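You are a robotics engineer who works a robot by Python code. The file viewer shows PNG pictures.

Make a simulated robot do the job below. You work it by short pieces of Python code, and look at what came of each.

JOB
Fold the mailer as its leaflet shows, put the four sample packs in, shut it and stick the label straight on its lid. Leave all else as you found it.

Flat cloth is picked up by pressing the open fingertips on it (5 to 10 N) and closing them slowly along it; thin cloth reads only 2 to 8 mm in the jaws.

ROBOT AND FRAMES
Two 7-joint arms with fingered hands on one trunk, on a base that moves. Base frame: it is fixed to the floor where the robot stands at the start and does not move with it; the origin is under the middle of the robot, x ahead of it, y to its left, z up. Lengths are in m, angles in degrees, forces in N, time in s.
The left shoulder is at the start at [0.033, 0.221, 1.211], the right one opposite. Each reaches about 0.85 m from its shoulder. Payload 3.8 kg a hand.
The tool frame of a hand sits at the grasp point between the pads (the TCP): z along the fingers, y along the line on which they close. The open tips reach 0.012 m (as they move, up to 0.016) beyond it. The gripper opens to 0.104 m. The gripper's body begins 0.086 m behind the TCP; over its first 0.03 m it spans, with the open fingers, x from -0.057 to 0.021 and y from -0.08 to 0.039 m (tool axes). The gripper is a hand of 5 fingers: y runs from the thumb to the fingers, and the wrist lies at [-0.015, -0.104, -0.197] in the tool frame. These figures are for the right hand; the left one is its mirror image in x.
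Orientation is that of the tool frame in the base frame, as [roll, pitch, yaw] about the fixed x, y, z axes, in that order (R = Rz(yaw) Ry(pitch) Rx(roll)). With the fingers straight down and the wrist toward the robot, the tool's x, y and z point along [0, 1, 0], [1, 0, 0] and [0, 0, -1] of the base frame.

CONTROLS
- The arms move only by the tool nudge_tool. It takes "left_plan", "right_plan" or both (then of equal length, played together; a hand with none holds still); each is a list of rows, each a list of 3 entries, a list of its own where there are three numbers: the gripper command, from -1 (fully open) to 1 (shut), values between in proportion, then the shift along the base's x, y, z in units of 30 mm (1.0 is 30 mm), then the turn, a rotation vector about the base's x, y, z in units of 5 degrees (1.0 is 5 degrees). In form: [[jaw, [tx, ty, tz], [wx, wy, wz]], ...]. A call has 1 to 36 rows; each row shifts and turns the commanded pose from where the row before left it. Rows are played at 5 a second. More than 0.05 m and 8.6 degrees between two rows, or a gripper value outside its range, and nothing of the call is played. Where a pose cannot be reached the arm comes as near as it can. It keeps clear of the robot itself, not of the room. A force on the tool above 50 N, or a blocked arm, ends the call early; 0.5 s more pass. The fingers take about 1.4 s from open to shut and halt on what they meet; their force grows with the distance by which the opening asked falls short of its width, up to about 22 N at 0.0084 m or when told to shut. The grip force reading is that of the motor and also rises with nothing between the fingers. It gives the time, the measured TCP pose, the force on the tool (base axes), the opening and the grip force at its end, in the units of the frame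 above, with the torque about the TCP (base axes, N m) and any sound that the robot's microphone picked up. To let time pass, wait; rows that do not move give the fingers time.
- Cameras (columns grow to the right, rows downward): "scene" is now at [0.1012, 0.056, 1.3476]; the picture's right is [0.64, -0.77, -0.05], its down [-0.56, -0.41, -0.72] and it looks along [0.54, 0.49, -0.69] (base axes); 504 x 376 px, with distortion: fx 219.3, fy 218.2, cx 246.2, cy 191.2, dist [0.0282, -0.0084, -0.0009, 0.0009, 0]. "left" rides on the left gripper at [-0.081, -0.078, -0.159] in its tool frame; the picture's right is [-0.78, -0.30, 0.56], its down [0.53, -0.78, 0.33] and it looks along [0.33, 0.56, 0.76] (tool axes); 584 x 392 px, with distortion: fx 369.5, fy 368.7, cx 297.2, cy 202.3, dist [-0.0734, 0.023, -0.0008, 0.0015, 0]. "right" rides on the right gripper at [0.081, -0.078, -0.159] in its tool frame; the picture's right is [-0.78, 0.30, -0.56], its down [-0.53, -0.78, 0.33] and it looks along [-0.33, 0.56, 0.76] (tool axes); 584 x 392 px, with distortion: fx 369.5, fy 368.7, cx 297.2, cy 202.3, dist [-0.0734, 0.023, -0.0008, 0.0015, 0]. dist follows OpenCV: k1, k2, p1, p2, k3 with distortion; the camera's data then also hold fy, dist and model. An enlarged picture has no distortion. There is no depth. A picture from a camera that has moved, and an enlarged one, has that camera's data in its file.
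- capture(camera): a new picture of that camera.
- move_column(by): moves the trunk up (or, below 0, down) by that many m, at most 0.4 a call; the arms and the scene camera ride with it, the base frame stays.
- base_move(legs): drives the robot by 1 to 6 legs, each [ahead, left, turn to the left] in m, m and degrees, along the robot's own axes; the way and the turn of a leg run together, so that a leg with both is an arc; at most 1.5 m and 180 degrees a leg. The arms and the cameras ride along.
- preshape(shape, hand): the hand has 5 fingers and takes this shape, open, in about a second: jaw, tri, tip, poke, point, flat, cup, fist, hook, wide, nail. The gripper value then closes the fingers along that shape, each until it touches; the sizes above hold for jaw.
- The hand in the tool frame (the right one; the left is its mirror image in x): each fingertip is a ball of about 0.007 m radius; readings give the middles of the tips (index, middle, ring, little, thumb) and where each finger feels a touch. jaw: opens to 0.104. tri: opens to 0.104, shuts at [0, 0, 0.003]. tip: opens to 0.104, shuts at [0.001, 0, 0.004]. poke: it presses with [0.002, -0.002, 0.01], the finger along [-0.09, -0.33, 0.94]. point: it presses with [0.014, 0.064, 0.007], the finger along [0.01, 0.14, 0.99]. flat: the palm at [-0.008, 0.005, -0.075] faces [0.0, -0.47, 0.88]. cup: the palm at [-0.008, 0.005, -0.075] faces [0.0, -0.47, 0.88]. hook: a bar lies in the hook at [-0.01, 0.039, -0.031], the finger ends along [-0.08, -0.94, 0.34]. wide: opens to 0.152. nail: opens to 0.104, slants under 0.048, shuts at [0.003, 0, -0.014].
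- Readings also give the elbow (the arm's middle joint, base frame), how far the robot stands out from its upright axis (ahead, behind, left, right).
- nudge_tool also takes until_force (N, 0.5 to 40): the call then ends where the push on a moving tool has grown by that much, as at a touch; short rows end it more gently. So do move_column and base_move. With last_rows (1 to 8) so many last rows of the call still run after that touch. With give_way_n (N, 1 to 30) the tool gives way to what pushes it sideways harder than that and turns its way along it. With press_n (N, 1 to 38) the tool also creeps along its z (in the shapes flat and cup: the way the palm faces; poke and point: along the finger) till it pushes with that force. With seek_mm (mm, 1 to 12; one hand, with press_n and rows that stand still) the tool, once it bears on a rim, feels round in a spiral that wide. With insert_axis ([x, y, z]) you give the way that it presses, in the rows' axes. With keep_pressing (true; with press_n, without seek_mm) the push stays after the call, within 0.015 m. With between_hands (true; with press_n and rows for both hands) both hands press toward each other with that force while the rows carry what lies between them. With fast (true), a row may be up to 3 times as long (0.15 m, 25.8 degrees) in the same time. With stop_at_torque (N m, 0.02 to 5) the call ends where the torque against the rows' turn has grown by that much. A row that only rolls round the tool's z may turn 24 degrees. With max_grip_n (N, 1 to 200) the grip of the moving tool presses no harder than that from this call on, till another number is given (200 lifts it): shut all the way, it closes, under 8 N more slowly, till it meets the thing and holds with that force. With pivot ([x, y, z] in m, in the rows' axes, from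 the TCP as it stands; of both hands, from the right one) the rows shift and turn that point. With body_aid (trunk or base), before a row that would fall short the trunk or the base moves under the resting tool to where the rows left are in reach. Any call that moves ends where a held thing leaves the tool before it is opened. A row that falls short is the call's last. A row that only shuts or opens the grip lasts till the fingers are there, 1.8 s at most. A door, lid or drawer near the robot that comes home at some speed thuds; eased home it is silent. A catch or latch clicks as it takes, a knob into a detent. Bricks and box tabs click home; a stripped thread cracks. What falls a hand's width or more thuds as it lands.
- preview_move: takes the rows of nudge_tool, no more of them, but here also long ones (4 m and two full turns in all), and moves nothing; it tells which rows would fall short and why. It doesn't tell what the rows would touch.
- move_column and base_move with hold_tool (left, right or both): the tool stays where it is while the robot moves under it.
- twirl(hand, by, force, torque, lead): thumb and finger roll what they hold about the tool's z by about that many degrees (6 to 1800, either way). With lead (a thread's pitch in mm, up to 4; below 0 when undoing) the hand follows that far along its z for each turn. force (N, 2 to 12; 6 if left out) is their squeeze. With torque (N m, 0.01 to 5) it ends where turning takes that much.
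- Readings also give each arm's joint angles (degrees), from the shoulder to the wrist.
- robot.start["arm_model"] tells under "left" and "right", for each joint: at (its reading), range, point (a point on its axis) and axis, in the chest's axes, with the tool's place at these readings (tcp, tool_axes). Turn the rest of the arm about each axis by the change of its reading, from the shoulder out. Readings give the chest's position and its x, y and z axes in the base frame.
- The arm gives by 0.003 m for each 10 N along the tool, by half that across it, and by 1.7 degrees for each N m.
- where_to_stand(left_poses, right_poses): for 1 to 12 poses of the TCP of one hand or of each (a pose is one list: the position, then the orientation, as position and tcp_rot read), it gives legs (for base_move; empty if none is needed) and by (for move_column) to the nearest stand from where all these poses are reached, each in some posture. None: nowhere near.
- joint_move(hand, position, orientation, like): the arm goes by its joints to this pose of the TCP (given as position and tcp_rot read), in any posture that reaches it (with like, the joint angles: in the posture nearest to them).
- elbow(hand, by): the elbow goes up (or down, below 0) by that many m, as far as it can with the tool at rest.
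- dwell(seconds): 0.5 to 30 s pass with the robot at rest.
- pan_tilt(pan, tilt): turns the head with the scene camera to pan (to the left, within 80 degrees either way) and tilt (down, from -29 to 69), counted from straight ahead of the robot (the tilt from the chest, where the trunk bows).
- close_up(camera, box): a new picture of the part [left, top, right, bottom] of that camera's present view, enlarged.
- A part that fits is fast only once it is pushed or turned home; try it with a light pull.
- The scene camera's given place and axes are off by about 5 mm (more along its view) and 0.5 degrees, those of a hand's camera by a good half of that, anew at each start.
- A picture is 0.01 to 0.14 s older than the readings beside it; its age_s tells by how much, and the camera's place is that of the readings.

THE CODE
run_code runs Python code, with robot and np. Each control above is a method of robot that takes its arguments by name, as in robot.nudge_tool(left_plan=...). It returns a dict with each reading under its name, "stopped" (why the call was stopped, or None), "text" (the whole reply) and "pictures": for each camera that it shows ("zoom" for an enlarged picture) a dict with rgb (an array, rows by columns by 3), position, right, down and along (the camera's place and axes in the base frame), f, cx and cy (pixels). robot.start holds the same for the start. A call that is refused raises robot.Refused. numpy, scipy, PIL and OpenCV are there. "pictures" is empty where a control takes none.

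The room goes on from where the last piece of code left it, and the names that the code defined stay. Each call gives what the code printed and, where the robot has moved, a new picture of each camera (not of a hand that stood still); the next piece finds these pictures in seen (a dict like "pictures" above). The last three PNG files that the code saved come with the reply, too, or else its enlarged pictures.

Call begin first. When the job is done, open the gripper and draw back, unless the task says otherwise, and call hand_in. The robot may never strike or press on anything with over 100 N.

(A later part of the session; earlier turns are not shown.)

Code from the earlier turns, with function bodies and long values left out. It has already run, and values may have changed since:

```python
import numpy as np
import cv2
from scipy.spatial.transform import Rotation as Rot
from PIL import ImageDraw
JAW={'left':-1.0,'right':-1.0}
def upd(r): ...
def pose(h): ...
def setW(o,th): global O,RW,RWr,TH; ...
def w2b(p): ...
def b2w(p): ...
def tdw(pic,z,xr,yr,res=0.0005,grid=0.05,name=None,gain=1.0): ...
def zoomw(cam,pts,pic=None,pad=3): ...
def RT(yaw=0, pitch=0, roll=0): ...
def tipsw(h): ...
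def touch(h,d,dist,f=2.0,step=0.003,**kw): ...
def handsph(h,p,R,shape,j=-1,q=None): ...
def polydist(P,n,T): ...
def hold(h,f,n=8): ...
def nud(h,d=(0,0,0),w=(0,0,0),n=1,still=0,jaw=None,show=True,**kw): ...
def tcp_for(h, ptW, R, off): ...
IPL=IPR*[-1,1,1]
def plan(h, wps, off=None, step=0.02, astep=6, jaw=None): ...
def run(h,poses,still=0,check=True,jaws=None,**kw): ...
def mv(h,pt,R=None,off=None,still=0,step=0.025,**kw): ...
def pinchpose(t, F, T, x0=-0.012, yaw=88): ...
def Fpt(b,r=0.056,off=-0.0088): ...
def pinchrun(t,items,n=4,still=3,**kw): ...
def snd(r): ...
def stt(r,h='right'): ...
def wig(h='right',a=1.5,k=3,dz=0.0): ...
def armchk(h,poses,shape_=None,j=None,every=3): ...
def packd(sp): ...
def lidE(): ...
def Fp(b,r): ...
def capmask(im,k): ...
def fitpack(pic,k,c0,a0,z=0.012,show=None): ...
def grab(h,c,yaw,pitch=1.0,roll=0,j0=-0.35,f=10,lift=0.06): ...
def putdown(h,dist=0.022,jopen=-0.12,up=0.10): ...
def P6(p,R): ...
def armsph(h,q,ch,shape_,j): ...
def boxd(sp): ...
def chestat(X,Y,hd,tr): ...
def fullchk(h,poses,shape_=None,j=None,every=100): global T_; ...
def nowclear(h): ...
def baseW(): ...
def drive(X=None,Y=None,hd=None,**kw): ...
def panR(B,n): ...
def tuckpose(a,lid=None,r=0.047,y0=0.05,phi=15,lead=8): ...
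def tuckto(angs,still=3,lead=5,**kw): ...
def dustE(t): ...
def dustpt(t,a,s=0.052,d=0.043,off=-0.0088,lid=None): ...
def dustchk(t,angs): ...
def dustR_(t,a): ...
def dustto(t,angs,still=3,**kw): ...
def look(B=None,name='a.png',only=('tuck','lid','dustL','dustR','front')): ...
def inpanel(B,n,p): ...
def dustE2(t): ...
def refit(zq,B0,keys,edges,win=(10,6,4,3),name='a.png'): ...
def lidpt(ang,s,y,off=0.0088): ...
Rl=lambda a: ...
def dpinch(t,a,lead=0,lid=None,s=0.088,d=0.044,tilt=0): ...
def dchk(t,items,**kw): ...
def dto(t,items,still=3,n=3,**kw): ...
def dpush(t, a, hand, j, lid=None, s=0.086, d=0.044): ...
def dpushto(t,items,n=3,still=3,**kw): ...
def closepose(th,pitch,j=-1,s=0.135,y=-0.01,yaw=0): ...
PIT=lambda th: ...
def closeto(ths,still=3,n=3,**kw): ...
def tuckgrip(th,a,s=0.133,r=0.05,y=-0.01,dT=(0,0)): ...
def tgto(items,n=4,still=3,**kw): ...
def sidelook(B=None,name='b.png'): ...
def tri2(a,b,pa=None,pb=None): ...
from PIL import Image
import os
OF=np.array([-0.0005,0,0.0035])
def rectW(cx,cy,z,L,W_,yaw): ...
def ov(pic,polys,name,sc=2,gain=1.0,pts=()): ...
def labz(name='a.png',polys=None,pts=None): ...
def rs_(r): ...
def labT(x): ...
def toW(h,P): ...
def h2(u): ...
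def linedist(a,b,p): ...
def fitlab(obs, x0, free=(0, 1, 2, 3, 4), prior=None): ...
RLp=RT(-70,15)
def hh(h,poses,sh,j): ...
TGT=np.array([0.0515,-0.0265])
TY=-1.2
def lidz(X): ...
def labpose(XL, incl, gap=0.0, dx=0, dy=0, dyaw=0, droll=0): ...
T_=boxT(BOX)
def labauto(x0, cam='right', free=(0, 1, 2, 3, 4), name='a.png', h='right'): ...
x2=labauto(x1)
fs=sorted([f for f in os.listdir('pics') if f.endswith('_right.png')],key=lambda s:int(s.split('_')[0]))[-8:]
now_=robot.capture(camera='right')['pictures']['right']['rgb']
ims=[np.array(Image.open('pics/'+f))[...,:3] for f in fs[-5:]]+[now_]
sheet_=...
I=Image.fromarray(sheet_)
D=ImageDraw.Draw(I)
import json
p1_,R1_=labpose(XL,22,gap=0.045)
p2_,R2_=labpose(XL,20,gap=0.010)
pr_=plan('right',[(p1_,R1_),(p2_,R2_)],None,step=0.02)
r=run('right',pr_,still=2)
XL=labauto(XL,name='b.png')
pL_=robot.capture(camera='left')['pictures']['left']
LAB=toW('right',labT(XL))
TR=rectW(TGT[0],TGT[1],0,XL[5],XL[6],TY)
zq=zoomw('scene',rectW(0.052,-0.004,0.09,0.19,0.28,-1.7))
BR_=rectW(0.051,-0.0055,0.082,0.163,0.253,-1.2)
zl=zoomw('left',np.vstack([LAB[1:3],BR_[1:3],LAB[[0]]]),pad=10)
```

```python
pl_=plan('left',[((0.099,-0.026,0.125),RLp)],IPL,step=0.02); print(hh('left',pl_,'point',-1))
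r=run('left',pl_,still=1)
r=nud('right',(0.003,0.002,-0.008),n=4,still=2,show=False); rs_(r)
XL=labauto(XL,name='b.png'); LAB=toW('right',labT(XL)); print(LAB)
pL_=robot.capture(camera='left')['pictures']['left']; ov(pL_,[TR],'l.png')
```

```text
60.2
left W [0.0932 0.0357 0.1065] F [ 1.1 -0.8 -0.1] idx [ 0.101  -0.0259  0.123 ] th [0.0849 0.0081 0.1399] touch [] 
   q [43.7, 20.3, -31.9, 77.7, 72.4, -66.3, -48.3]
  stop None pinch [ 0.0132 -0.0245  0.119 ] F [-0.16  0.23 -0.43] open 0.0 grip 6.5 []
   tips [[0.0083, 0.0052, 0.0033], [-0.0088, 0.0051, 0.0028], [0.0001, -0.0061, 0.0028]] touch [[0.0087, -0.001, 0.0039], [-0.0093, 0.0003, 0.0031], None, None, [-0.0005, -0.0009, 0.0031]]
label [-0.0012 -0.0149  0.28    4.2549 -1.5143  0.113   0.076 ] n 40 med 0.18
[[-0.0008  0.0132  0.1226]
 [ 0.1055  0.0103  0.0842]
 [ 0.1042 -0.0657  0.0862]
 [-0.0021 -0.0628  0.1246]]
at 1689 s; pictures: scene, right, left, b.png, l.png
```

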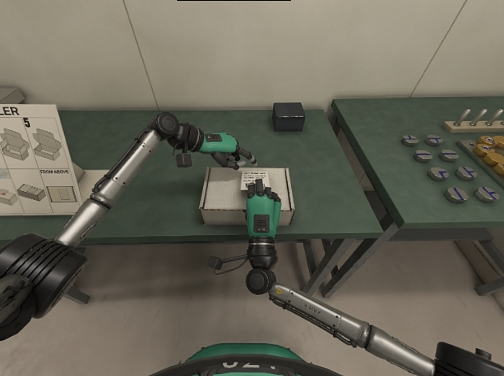

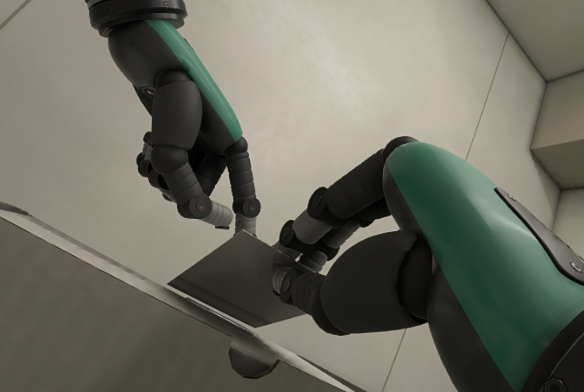

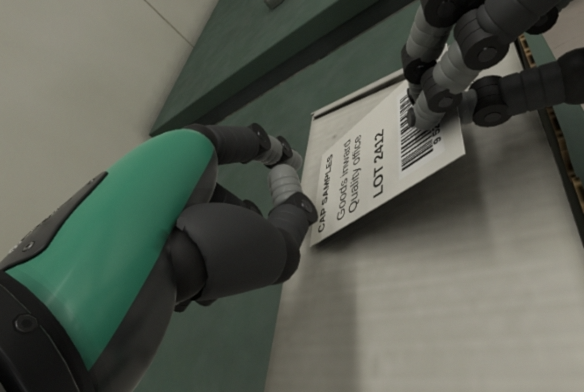

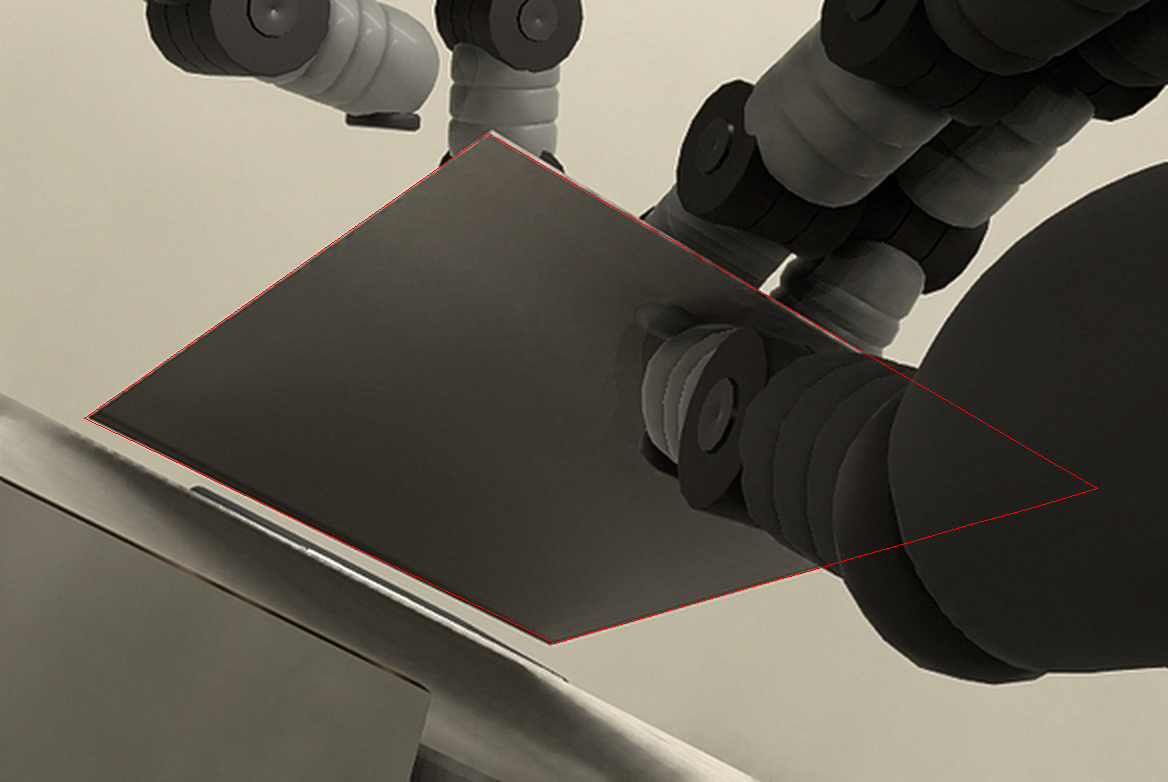

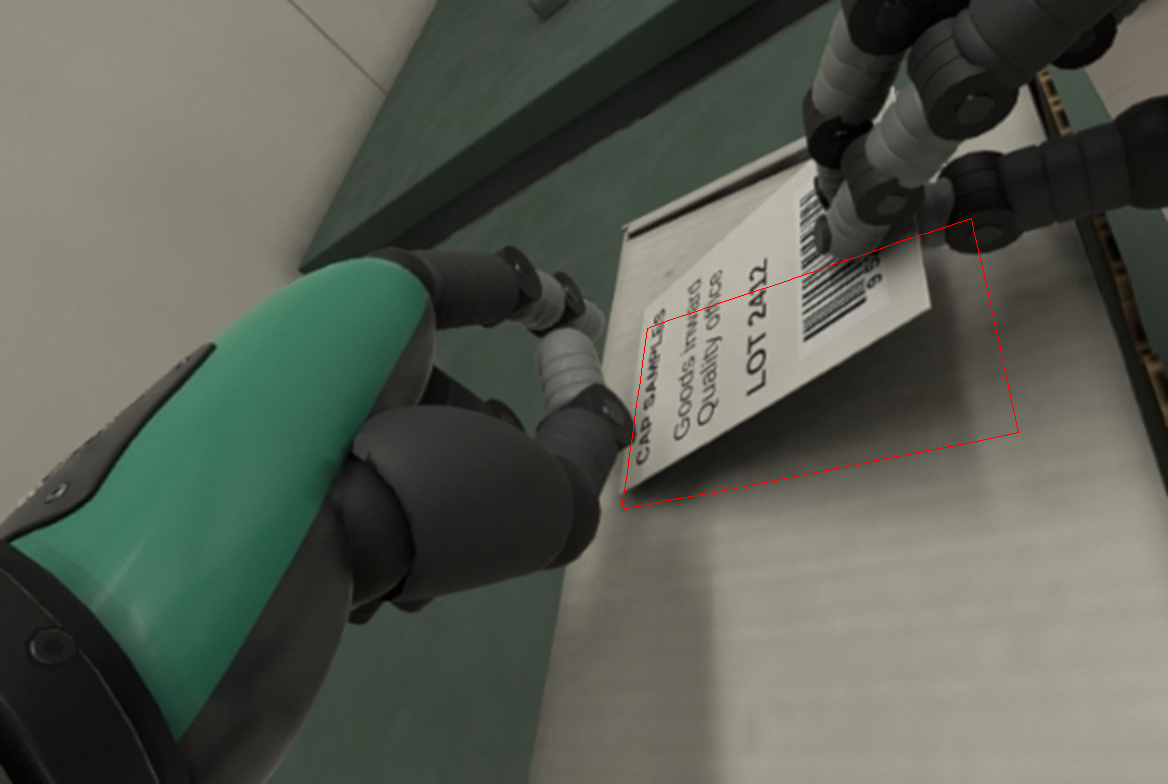

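```python
p_,R_now=pose('right'); zt_=RW.T@R_now.apply([0,0,1]); print('pitch',np.degrees(np.arccos(-zt_[2])))
def Rpitch(dp): return Rot.from_rotvec(RW@np.array([np.sin(np.radians(TY))*-1,np.cos(np.radians(TY)),0])*np.radians(dp))*R_now  # +dp tips the fingers down
def arc(th): return np.array([0.107-0.098*np.cos(np.radians(th)),-0.0237,0.0815+0.098*np.sin(np.radians(th))])
for th_,dp_ in [(20,0),(16,3),(13,6),(11,8),(10,10),(9,12),(8,14)]:
    R_=Rpitch(dp_); p_=tcp_for('right',arc(th_),R_,OF); sp=handsph('right',p_,R_,'tip',1)
    d=np.min([polydist(sp[0],k,T_)-sp[1] for k in ('lid','front')],axis=0); i=d.argmin()
    print(th_,dp_,arc(th_).round(4),round(np.degrees(np.arccos(-(RW.T@R_.apply([0,0,1]))[2])),1),round(d[i],4),(sp[2][i]*1000).round())
pr_=plan('right',[(arc(20),Rpitch(0),3),(arc(16),Rpitch(3),4)],OF)
r=run('right',pr_,still=2); rs_(r)
zl=zoomw('left',np.vstack([TR,LAB,[[-0.035,-0.025,0.08]]]),pad=10); ov(zl,[TR],'l.png',gain=1.2)
zC=labz('b.png',polys=[],pts=LAB)
```

```text
pitch 74.40009746081452
20 0 [ 0.0149 -0.0237  0.115 ] 74.4 0.0092 [  6. -28. -47.]
16 3 [ 0.0128 -0.0237  0.1085] 71.4 0.0074 [  5. -24. -37.]
13 6 [ 0.0115 -0.0237  0.1035] 68.4 0.0047 [  4. -22. -32.]
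11 8 [ 0.0108 -0.0237  0.1002] 66.4 0.0027 [  4. -22. -32.]
10 10 [ 0.0105 -0.0237  0.0985] 64.4 0.0024 [  4. -22. -32.]
9 12 [ 0.0102 -0.0237  0.0968] 62.4 0.0022 [  4. -22. -32.]
8 14 [ 0.01   -0.0237  0.0951] 60.4 0.0019 [  4. -22. -32.]
right W [ 0.0087 -0.0211  0.1103] F [0.4 0.3 0.4] idx [ 0.0137 -0.0129  0.1142] th [ 0.0095 -0.021   0.1036] touch [[0.0119, -0.0133, 0.1083], [0.0114, -0.0296, 0.1081], None, None, [0.0115, -0.0214, 0.108]] 
    right_mean force: [0.31, -0.36, -0.02]
   q [15.0, 21.5, -62.3, 96.4, -95.2, -65.8, 107.6]
  stop None pinch [ 0.012  -0.0217  0.1092] F [ 0.19 -0.43 -0.02] open 0.0 grip 5.4 []
   tips [[0.0083, 0.0052, 0.0033], [-0.0088, 0.0051, 0.0028], [0.0001, -0.0061, 0.0028]] touch [[0.0079, -0.001, 0.0034], [-0.0084, -0.0012, 0.0034], None, None, [-0.0002, -0.0013, 0.0033]]
at 1691 s; pictures: scene, right, l.png, b.png
```

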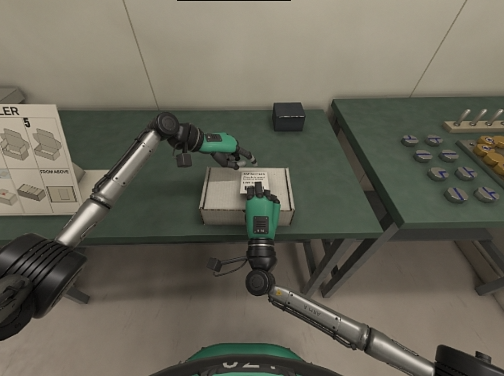

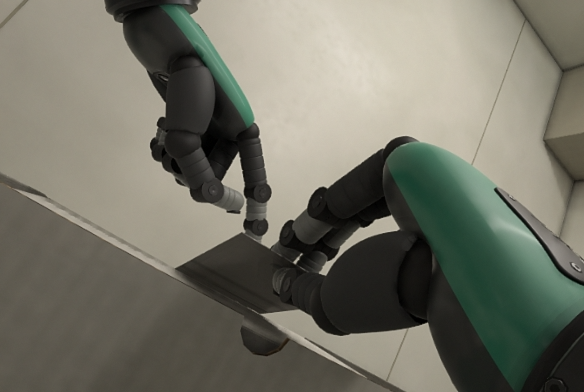

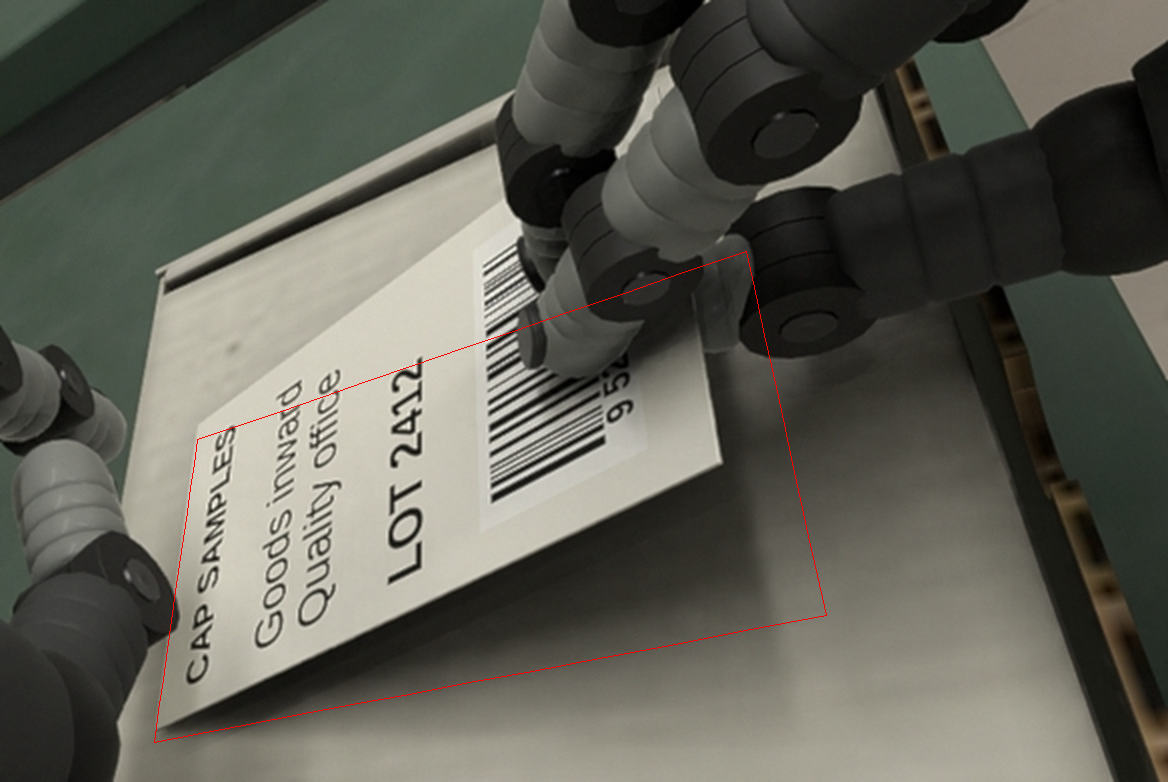

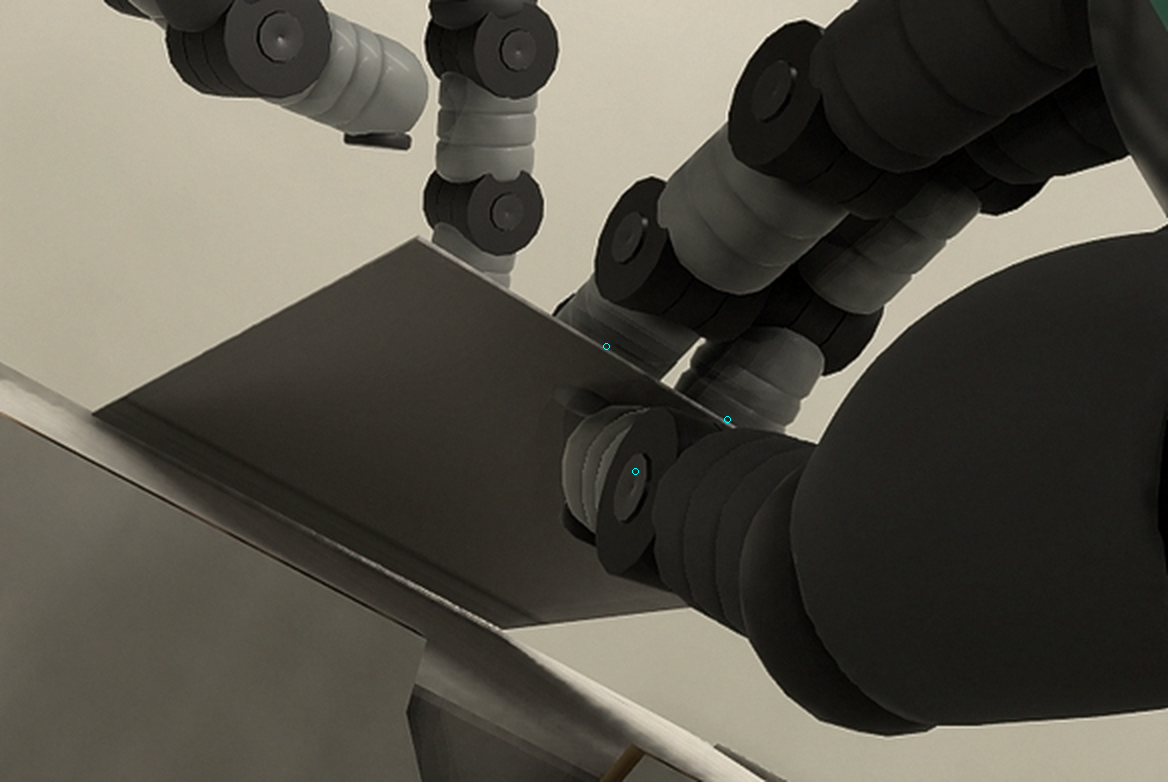

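```python
pr_=plan('right',[(arc(12)+[0,-0.0005,0],Rpitch(9),6)],OF)
r=run('right',pr_,still=3,until_force=2.5); rs_(r)
zl=zoomw('left',np.vstack([TR,LAB,[[-0.035,-0.025,0.08]]]),pad=10); ov(zl,[TR],'l.png',gain=1.2)
zq=zoomw('scene',rectW(0.052,-0.004,0.09,0.19,0.28,-1.7))
tdw(zq,0.0815,(-0.04,0.15),(-0.14,0.13),res=0.00025,grid=0.02,name='c.png')
pL_=robot.capture(camera='left')['pictures']['left']
zl2=zoomw('left',np.vstack([TR,BR_[2:3]]),pad=10)
tdw(zl2,0.0815,(-0.04,0.15),(-0.14,0.13),res=0.00025,grid=0.02,name='b.png')
```

```text
right W [ 0.0083 -0.0236  0.1023] F [-1.   0.1  0. ] idx [ 0.0137 -0.0154  0.1056] th [ 0.0087 -0.024   0.095 ] touch [[0.0142, -0.0156, 0.1005], [0.0125, -0.0319, 0.0999], None, None, [0.009, -0.0241, 0.0997]] 
    right_mean force: [-0.04, 0.14, -0.1]
   q [13.1, 22.1, -60.2, 100.5, -87.9, -62.4, 101.5]
  stop None pinch [ 0.0115 -0.0241  0.1009] F [ 0.    0.15 -0.1 ] open 0.0 grip 6.2 []
   tips [[0.0083, 0.0052, 0.0033], [-0.0088, 0.0051, 0.0028], [-0.0004, -0.0065, 0.0034]] touch [[0.0081, 0.0007, 0.0059], [-0.0082, -0.0004, 0.005], None, None, [-0.0005, -0.0021, 0.0017]]
at 1693 s; pictures: scene, right, l.png, c.png, b.png
```

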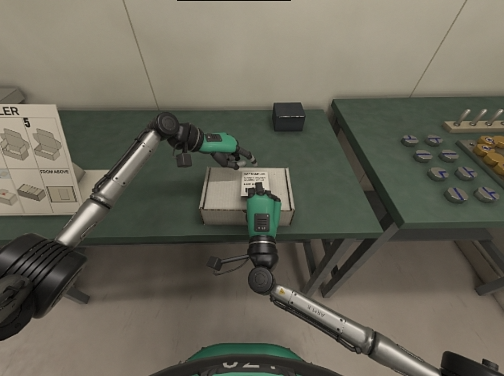

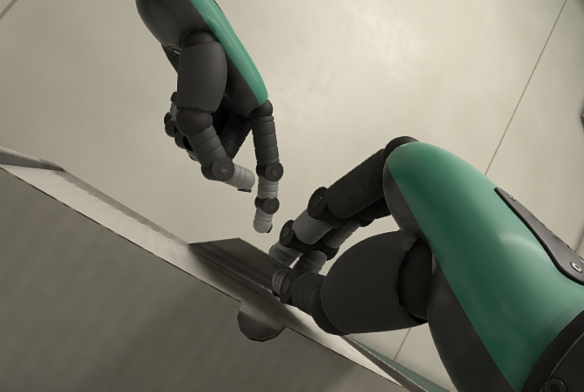

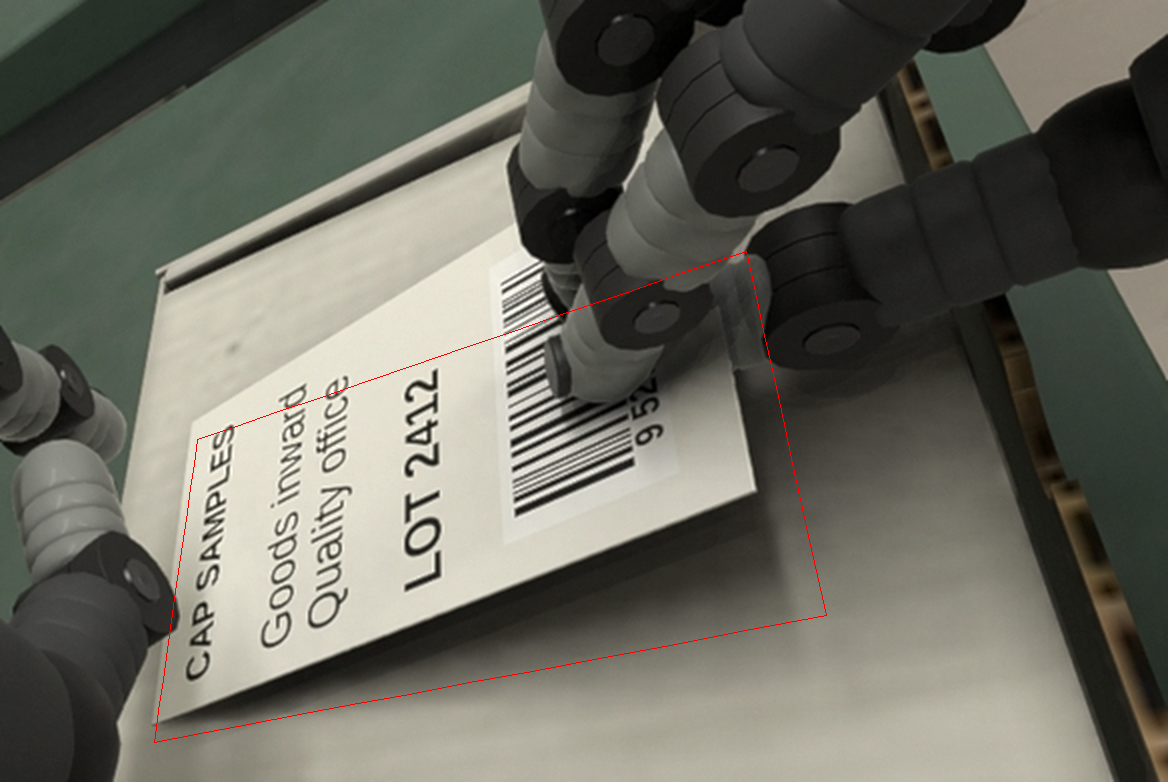

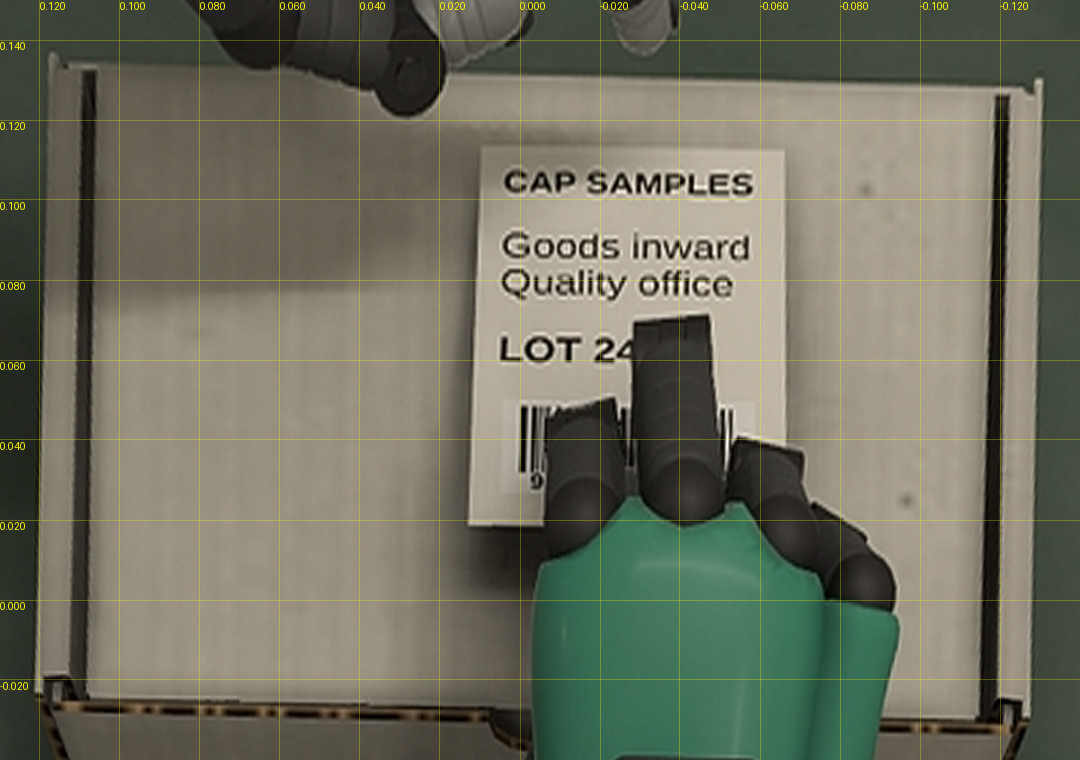

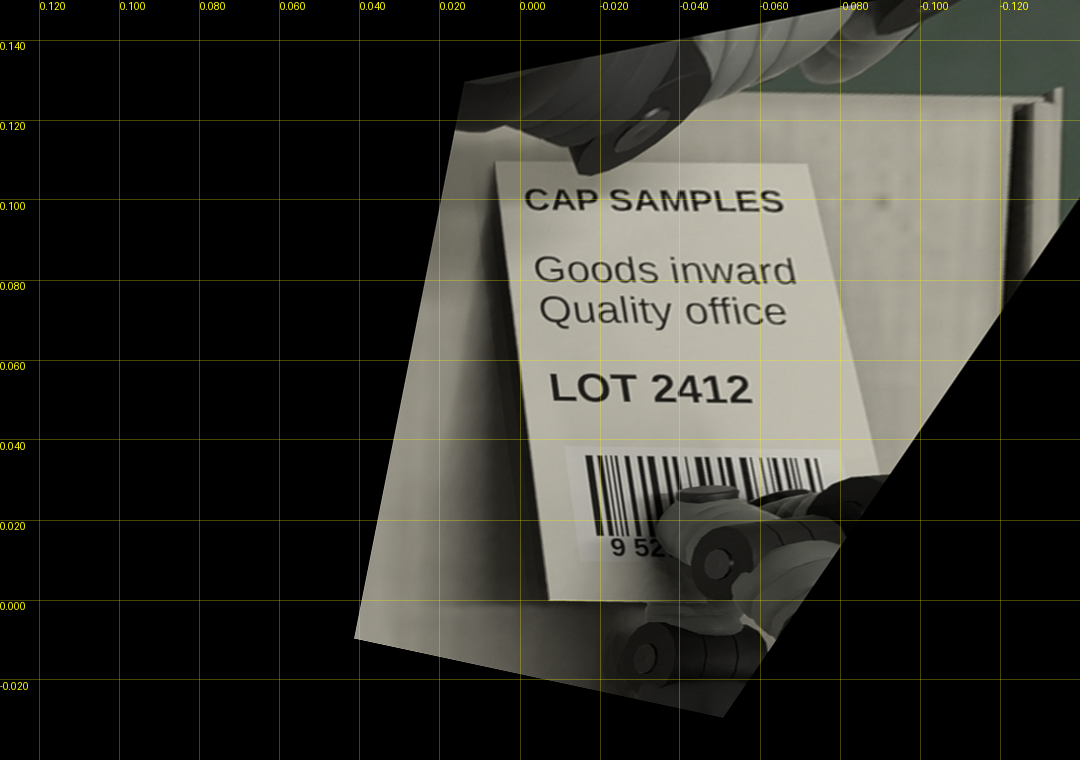

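```python
r=nud('right',(-0.0025,0.0005,0),n=2,still=2,show=False); rs_(r)
r=mv('left',(0.0975,-0.0275,0.098),RLp,IPL,still=3,step=0.01)
r=touch('left',(0,0,-1),0.012,f=1.5,step=0.001)
r=upd(robot.dwell(seconds=0.5)); print(tipsw('left')[0],np.array(r['left_mean force'])@RW,r.get('left_touch'),snd(r)); rs_(r)
zq=zoomw('scene',rectW(0.052,-0.004,0.09,0.19,0.28,-1.7))
tdw(zq,0.0815,(-0.04,0.15),(-0.14,0.13),res=0.00025,grid=0.02,name='c.png')
zl=zoomw('left',np.vstack([TR,LAB,[[-0.035,-0.025,0.08]]]),pad=10); ov(zl,[TR],'l.png',gain=1.2)
```

```text
stop None pinch [ 0.0097 -0.0221  0.1   ] F [ 0.17 -0.23 -0.44] open 0.0 grip 5.9 []
   tips [[0.0083, 0.0052, 0.0033], [-0.0088, 0.0051, 0.0028], [-0.0004, -0.0065, 0.0034]] touch [[0.0074, 0.0005, 0.0043], [-0.0076, -0.0003, 0.0053], None, None, [-0.0002, -0.002, 0.0022]]
left W [0.0898 0.0341 0.0813] F [-0.4  0.2  0.9] idx [ 0.0981 -0.0274  0.0978] th [0.0817 0.0064 0.1147] touch [] 
    left_mean force: [-0.22, -0.1, -0.23]
   q [41.6, 19.8, -32.2, 76.5, 72.0, -63.9, -50.2]
touch stopped in row 12 (left hand): the force on the tool changed by as much as was asked; the commanded pose now lies on the row's line, as far along as the tool got W [0.0882 0.0325 0.0731] F [0.3626 0.5182 1.9   ] tips [ 0.0964 -0.029   0.0897]
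[ 0.0964 -0.029   0.0898] [ 0.4298 -0.2738  1.01  ] [[-0.0149, 0.0613, 0.0053], None, None, None, None] []
  stop None pinch [ 0.0097 -0.0221  0.1001] F [ 0.    0.01 -0.24] open 0.0 grip 5.8 []
   tips [[0.009, 0.0055, 0.0032], [-0.0088, 0.0051, 0.0028], [0.0011, -0.0059, 0.003]] touch [[0.0094, -0.0004, 0.0051], [-0.0081, 0.0003, 0.0045], None, None, [0.0006, -0.0012, 0.0013]]
at 1699 s; pictures: scene, left, c.png, l.png
```

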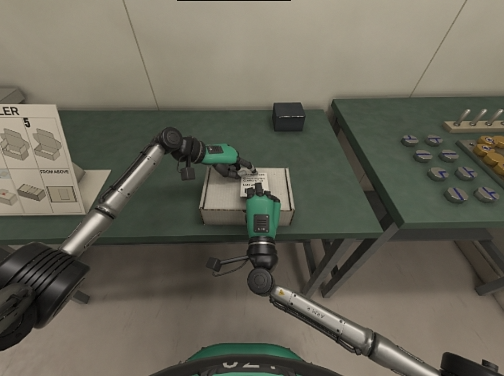

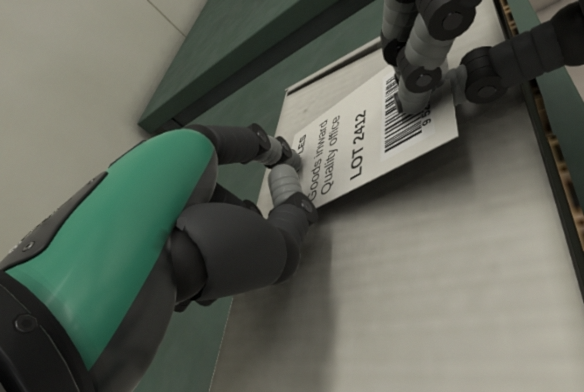

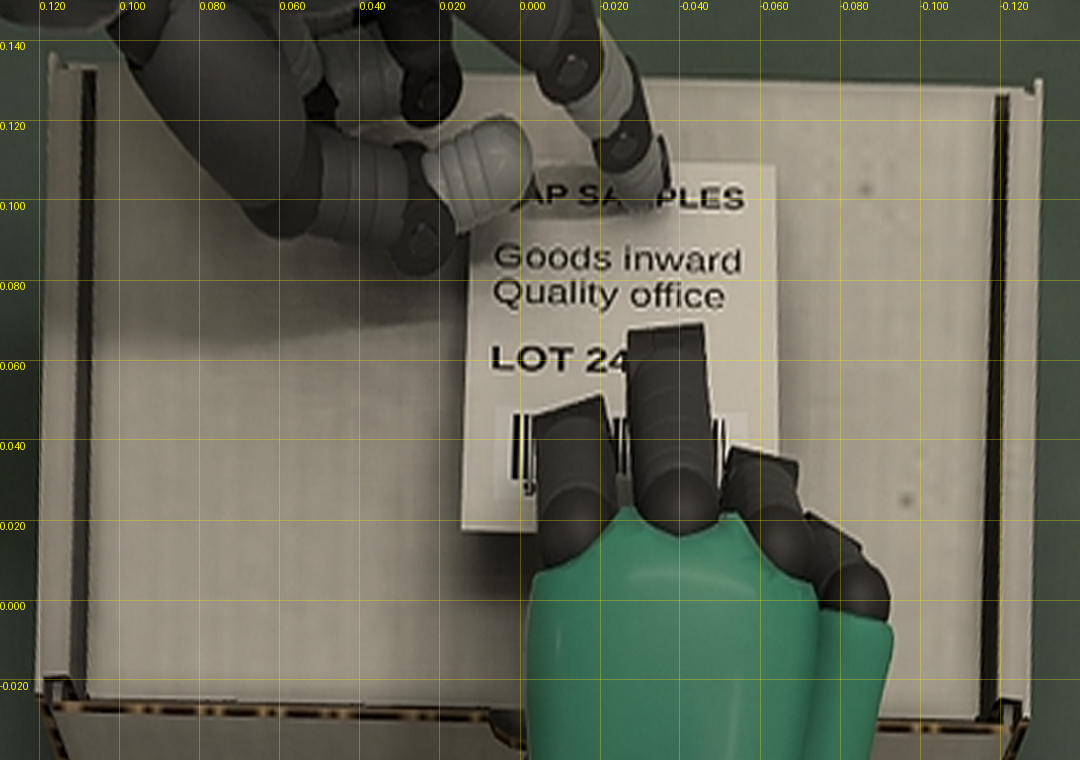

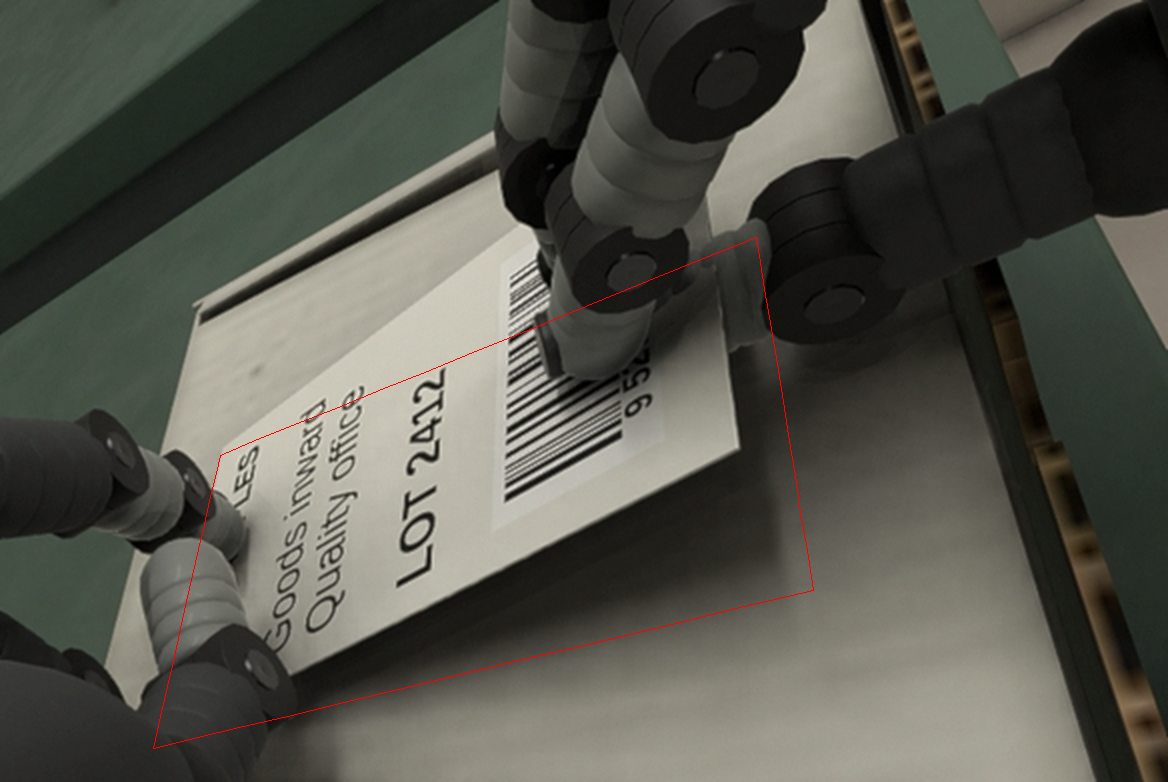

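```python
r=hold('left',2.5,n=5)
rows=[[0.92,(RW@np.array([0,0,0.0015])/0.03).tolist(),[0,0,0]],[0.85,(RW@np.array([0,0,0.001])/0.03).tolist(),[0,0,0]]]+[[0.85,[0,0,0],[0,0,0]]]*3
JAW['right']=0.85
r=upd(robot.nudge_tool(right_plan=rows)); rs_(r); print('left',tipsw('left')[0],np.array(r['left_contact_force'])@RW,r.get('left_touch'))
zq=zoomw('scene',rectW(0.052,-0.004,0.09,0.19,0.28,-1.7))
tdw(zq,0.0815,(-0.04,0.15),(-0.14,0.13),res=0.00025,grid=0.02,name='c.png')
zl=zoomw('left',np.vstack([TR,LAB,[[-0.035,-0.025,0.08]]]),pad=10); ov(zl,[TR],'l.png',gain=1.2)
```

```text
hold None [0.0886 0.0323 0.0726] F [0.9559 0.7592 3.8   ] [[-0.015, 0.061, 0.0045], None, None, None, None] [[-0.0136, 0.0628, -0.0004], [0.0096, -0.0067, -0.0584], [0.0249, -0.0102, -0.0628], [0.0364, -0.0092, -0.0668], [-0.0171, 0.031, -0.0264]]
  stop None pinch [ 0.0094 -0.0241  0.102 ] F [-0.08 -0.15 -0.1 ] open 0.0075 grip 0.0 []
   tips [[0.0092, 0.0089, 0.0038], [-0.0081, 0.009, 0.0029], [0.0002, -0.012, 0.0038]] touch None
left [ 0.0973 -0.0289  0.0891] [-0.0778  0.4404  2.2   ] [[-0.0142, 0.061, 0.0055], None, None, None, None]
at 1701 s; pictures: scene, right, left, c.png, l.png
```

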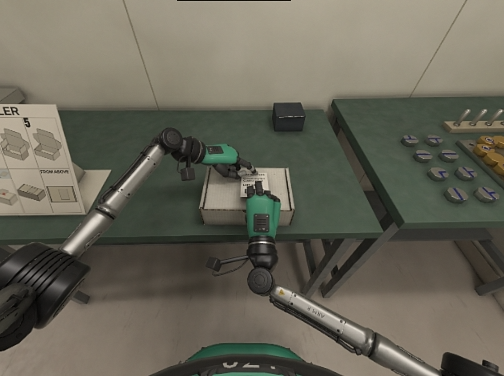

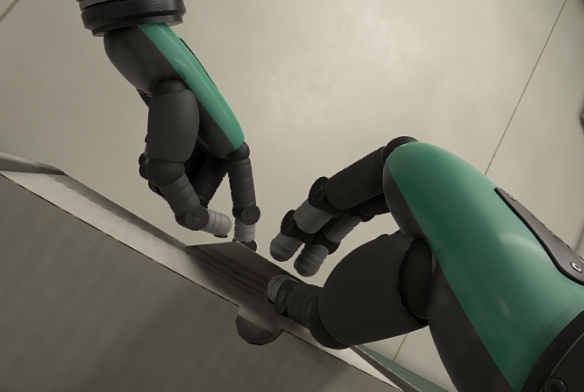

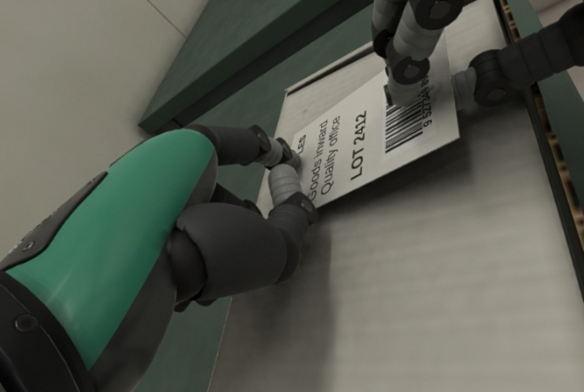

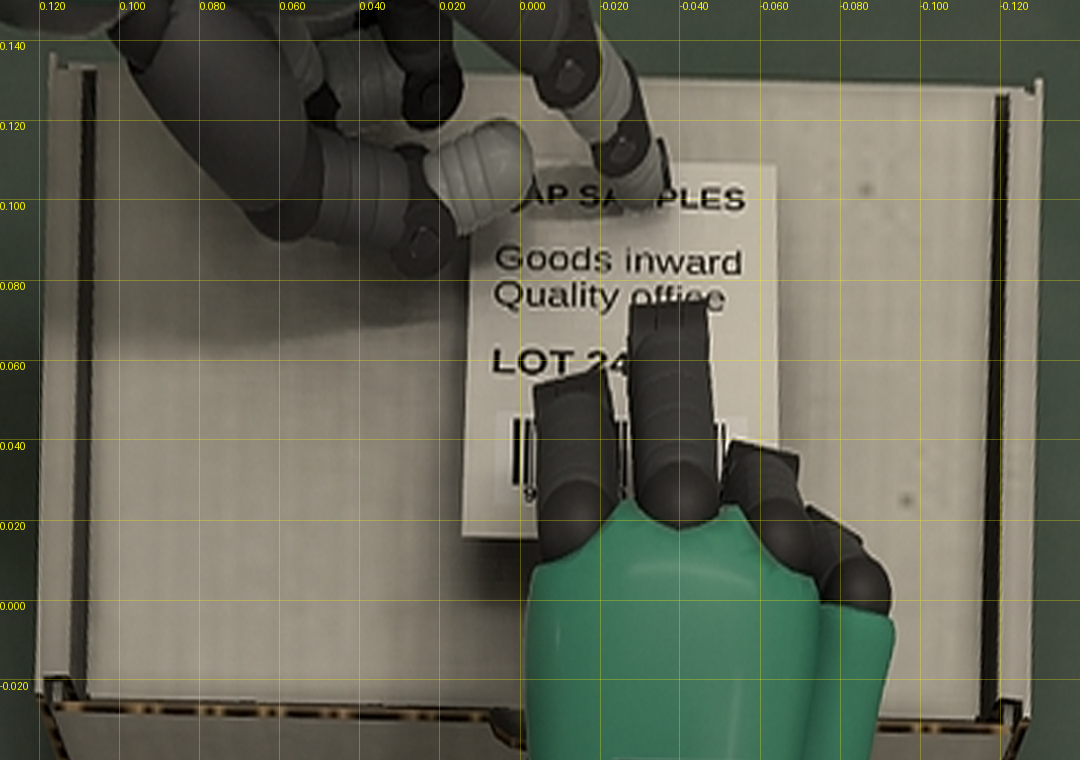

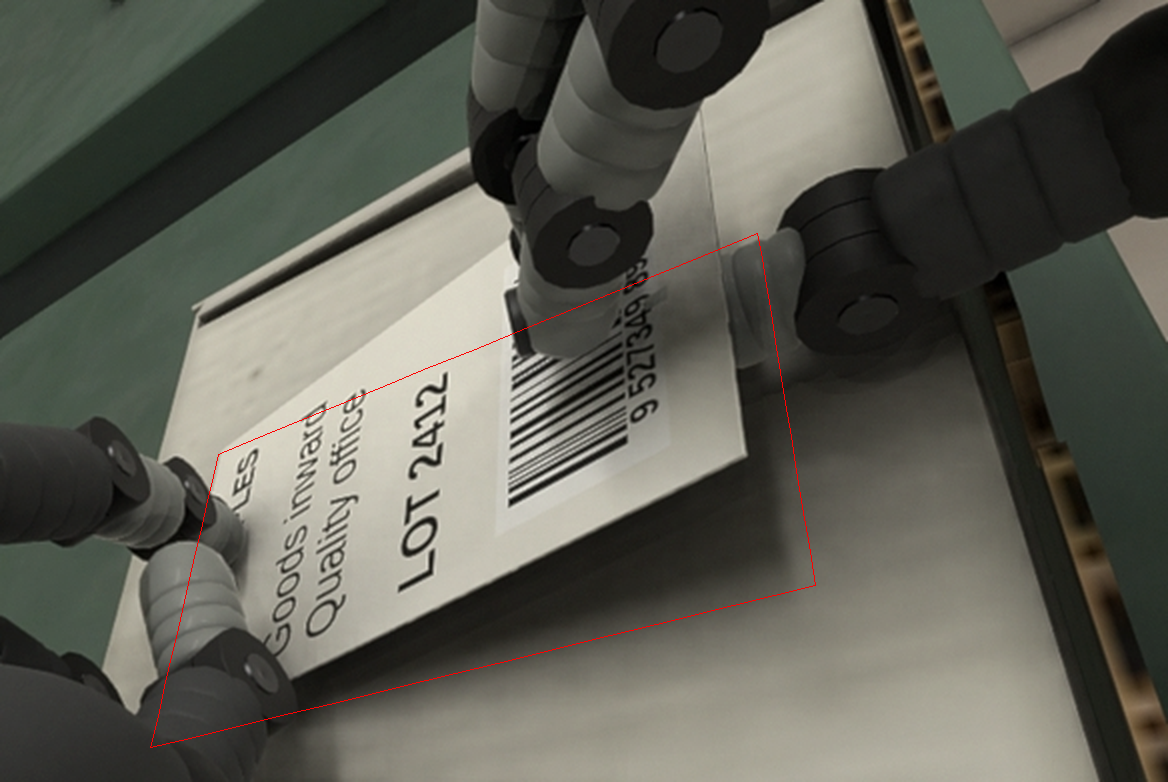

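```python
r=nud('right',(-0.022,0.0005,0.0),n=16,still=3,show=False,until_force=3); rs_(r); print('left',tipsw('left')[0],np.array(r['left_contact_force'])@RW,r.get('left_touch'))
zq=zoomw('scene',rectW(0.052,-0.004,0.09,0.19,0.28,-1.7))
tdw(zq,0.0795,(-0.04,0.15),(-0.14,0.13),res=0.00025,grid=0.02,name='c.png')
zl=zoomw('left',np.vstack([TR,LAB,[[-0.035,-0.025,0.08]]]),pad=10); ov(zl,[TR],'l.png',gain=1.2)
```

```text
stop None pinch [-0.0138 -0.0232  0.1028] F [-0.14 -0.01  0.01] open 0.0085 grip 0.1 []
   tips [[0.0091, 0.0108, 0.0045], [-0.0076, 0.0108, 0.0032], [-0.0004, -0.0108, 0.0031]] touch None
left [ 0.0967 -0.0274  0.0878] [-0.8238  0.0362  1.4   ] [[-0.0136, 0.0612, 0.0052], None, None, None, None]
at 1705 s; pictures: scene, right, left, c.png, l.png
```

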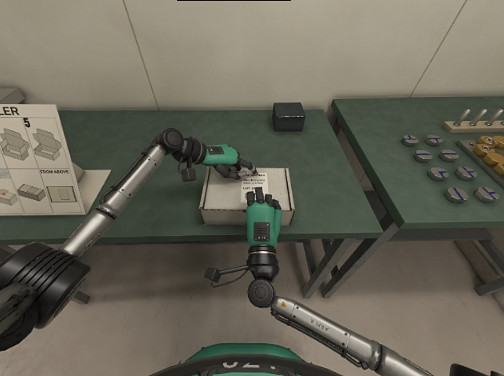

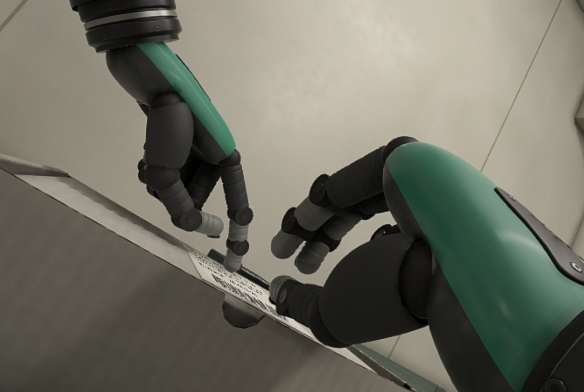

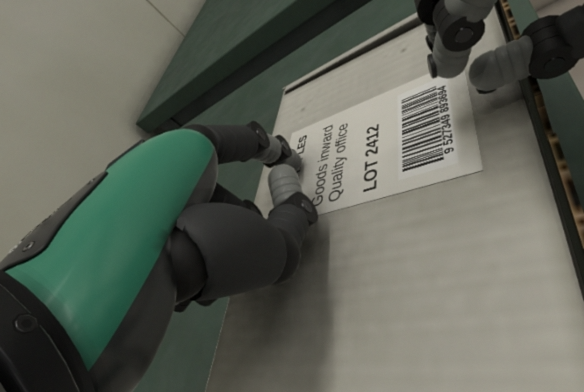

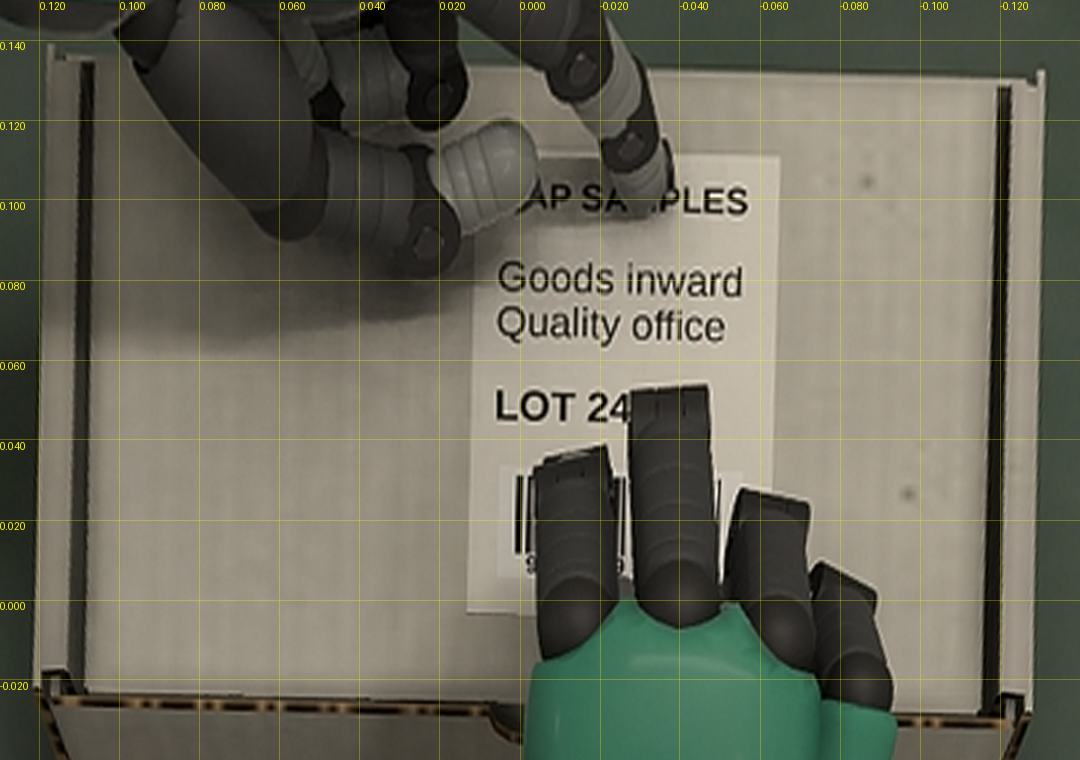

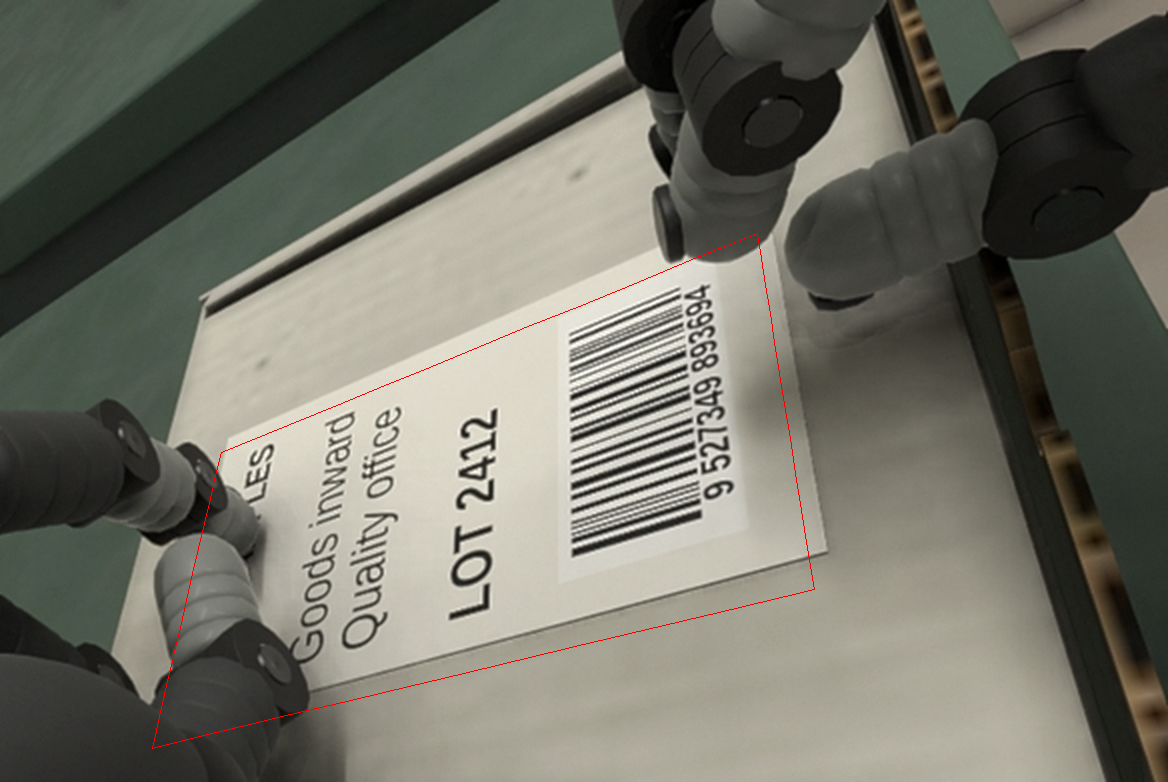

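```python
pr_=plan('right',[((-0.025,-0.025,0.135),None),((-0.03,-0.10,0.19),RT(0,50)),((-0.03,-0.22,0.20),RT(0,45))],OF,step=0.02)
print(hh('right',pr_,'tip',0.85)); fullchk('right',pr_,shape_='tip')
r=run('right',pr_,still=1)
r=hold('left',6,n=10); print(tipsw('left')[0],snd(r))
r=upd(robot.dwell(seconds=1.0)); print(tipsw('left')[0],np.array(r['left_mean force'])@RW,snd(r))
r=nud('left',(0,0,0.012),n=3,still=1)
def topv(name='c.png'):
    zq=zoomw('scene',rectW(0.052,-0.004,0.07,0.20,0.28,-1.7))
    tdw(zq,0.0795,(-0.04,0.15),(-0.14,0.13),res=0.00025,grid=0.02,name=name); return zq
zq=topv()
```

```text
85.0
   13 [-0.032 -0.22   0.202] [ -5.  74. -25. 144. -32. -57.  92.] leaf 0.656 box 0.138 elbow [-0.44 -0.5   0.32]
min leaf 0.444 box 0.019 max err 0.0
right W [-0.031  -0.2195  0.2027] F [-0.1 -0.5  0.3] idx [-0.0202 -0.2104  0.2072] th [-0.0364 -0.2199  0.1928] touch [] 
   q [-8.8, 70.7, -20.9, 143.6, -31.8, -55.6, 89.1]
hold None [0.0898 0.0327 0.069 ] F [-0.1298  2.0207  5.8   ] [[-0.0142, 0.0611, 0.0063], None, None, None, None] [[-0.0133, 0.0631, 0.0002], [0.0096, -0.0067, -0.0584], [0.0249, -0.0102, -0.0628], [0.0364, -0.0092, -0.0668], [-0.0171, 0.031, -0.0264]]
[ 0.0985 -0.0289  0.086 ] []
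[ 0.0985 -0.0289  0.0859] [-0.8028  1.8973  5.86  ] []
left W [0.0903 0.0323 0.0783] F [-0.2 -0.5  1. ] idx [ 0.0986 -0.0282  0.0937] th [0.0824 0.0047 0.1119] touch []
at 1713 s; pictures: scene, right, left, c.png
```

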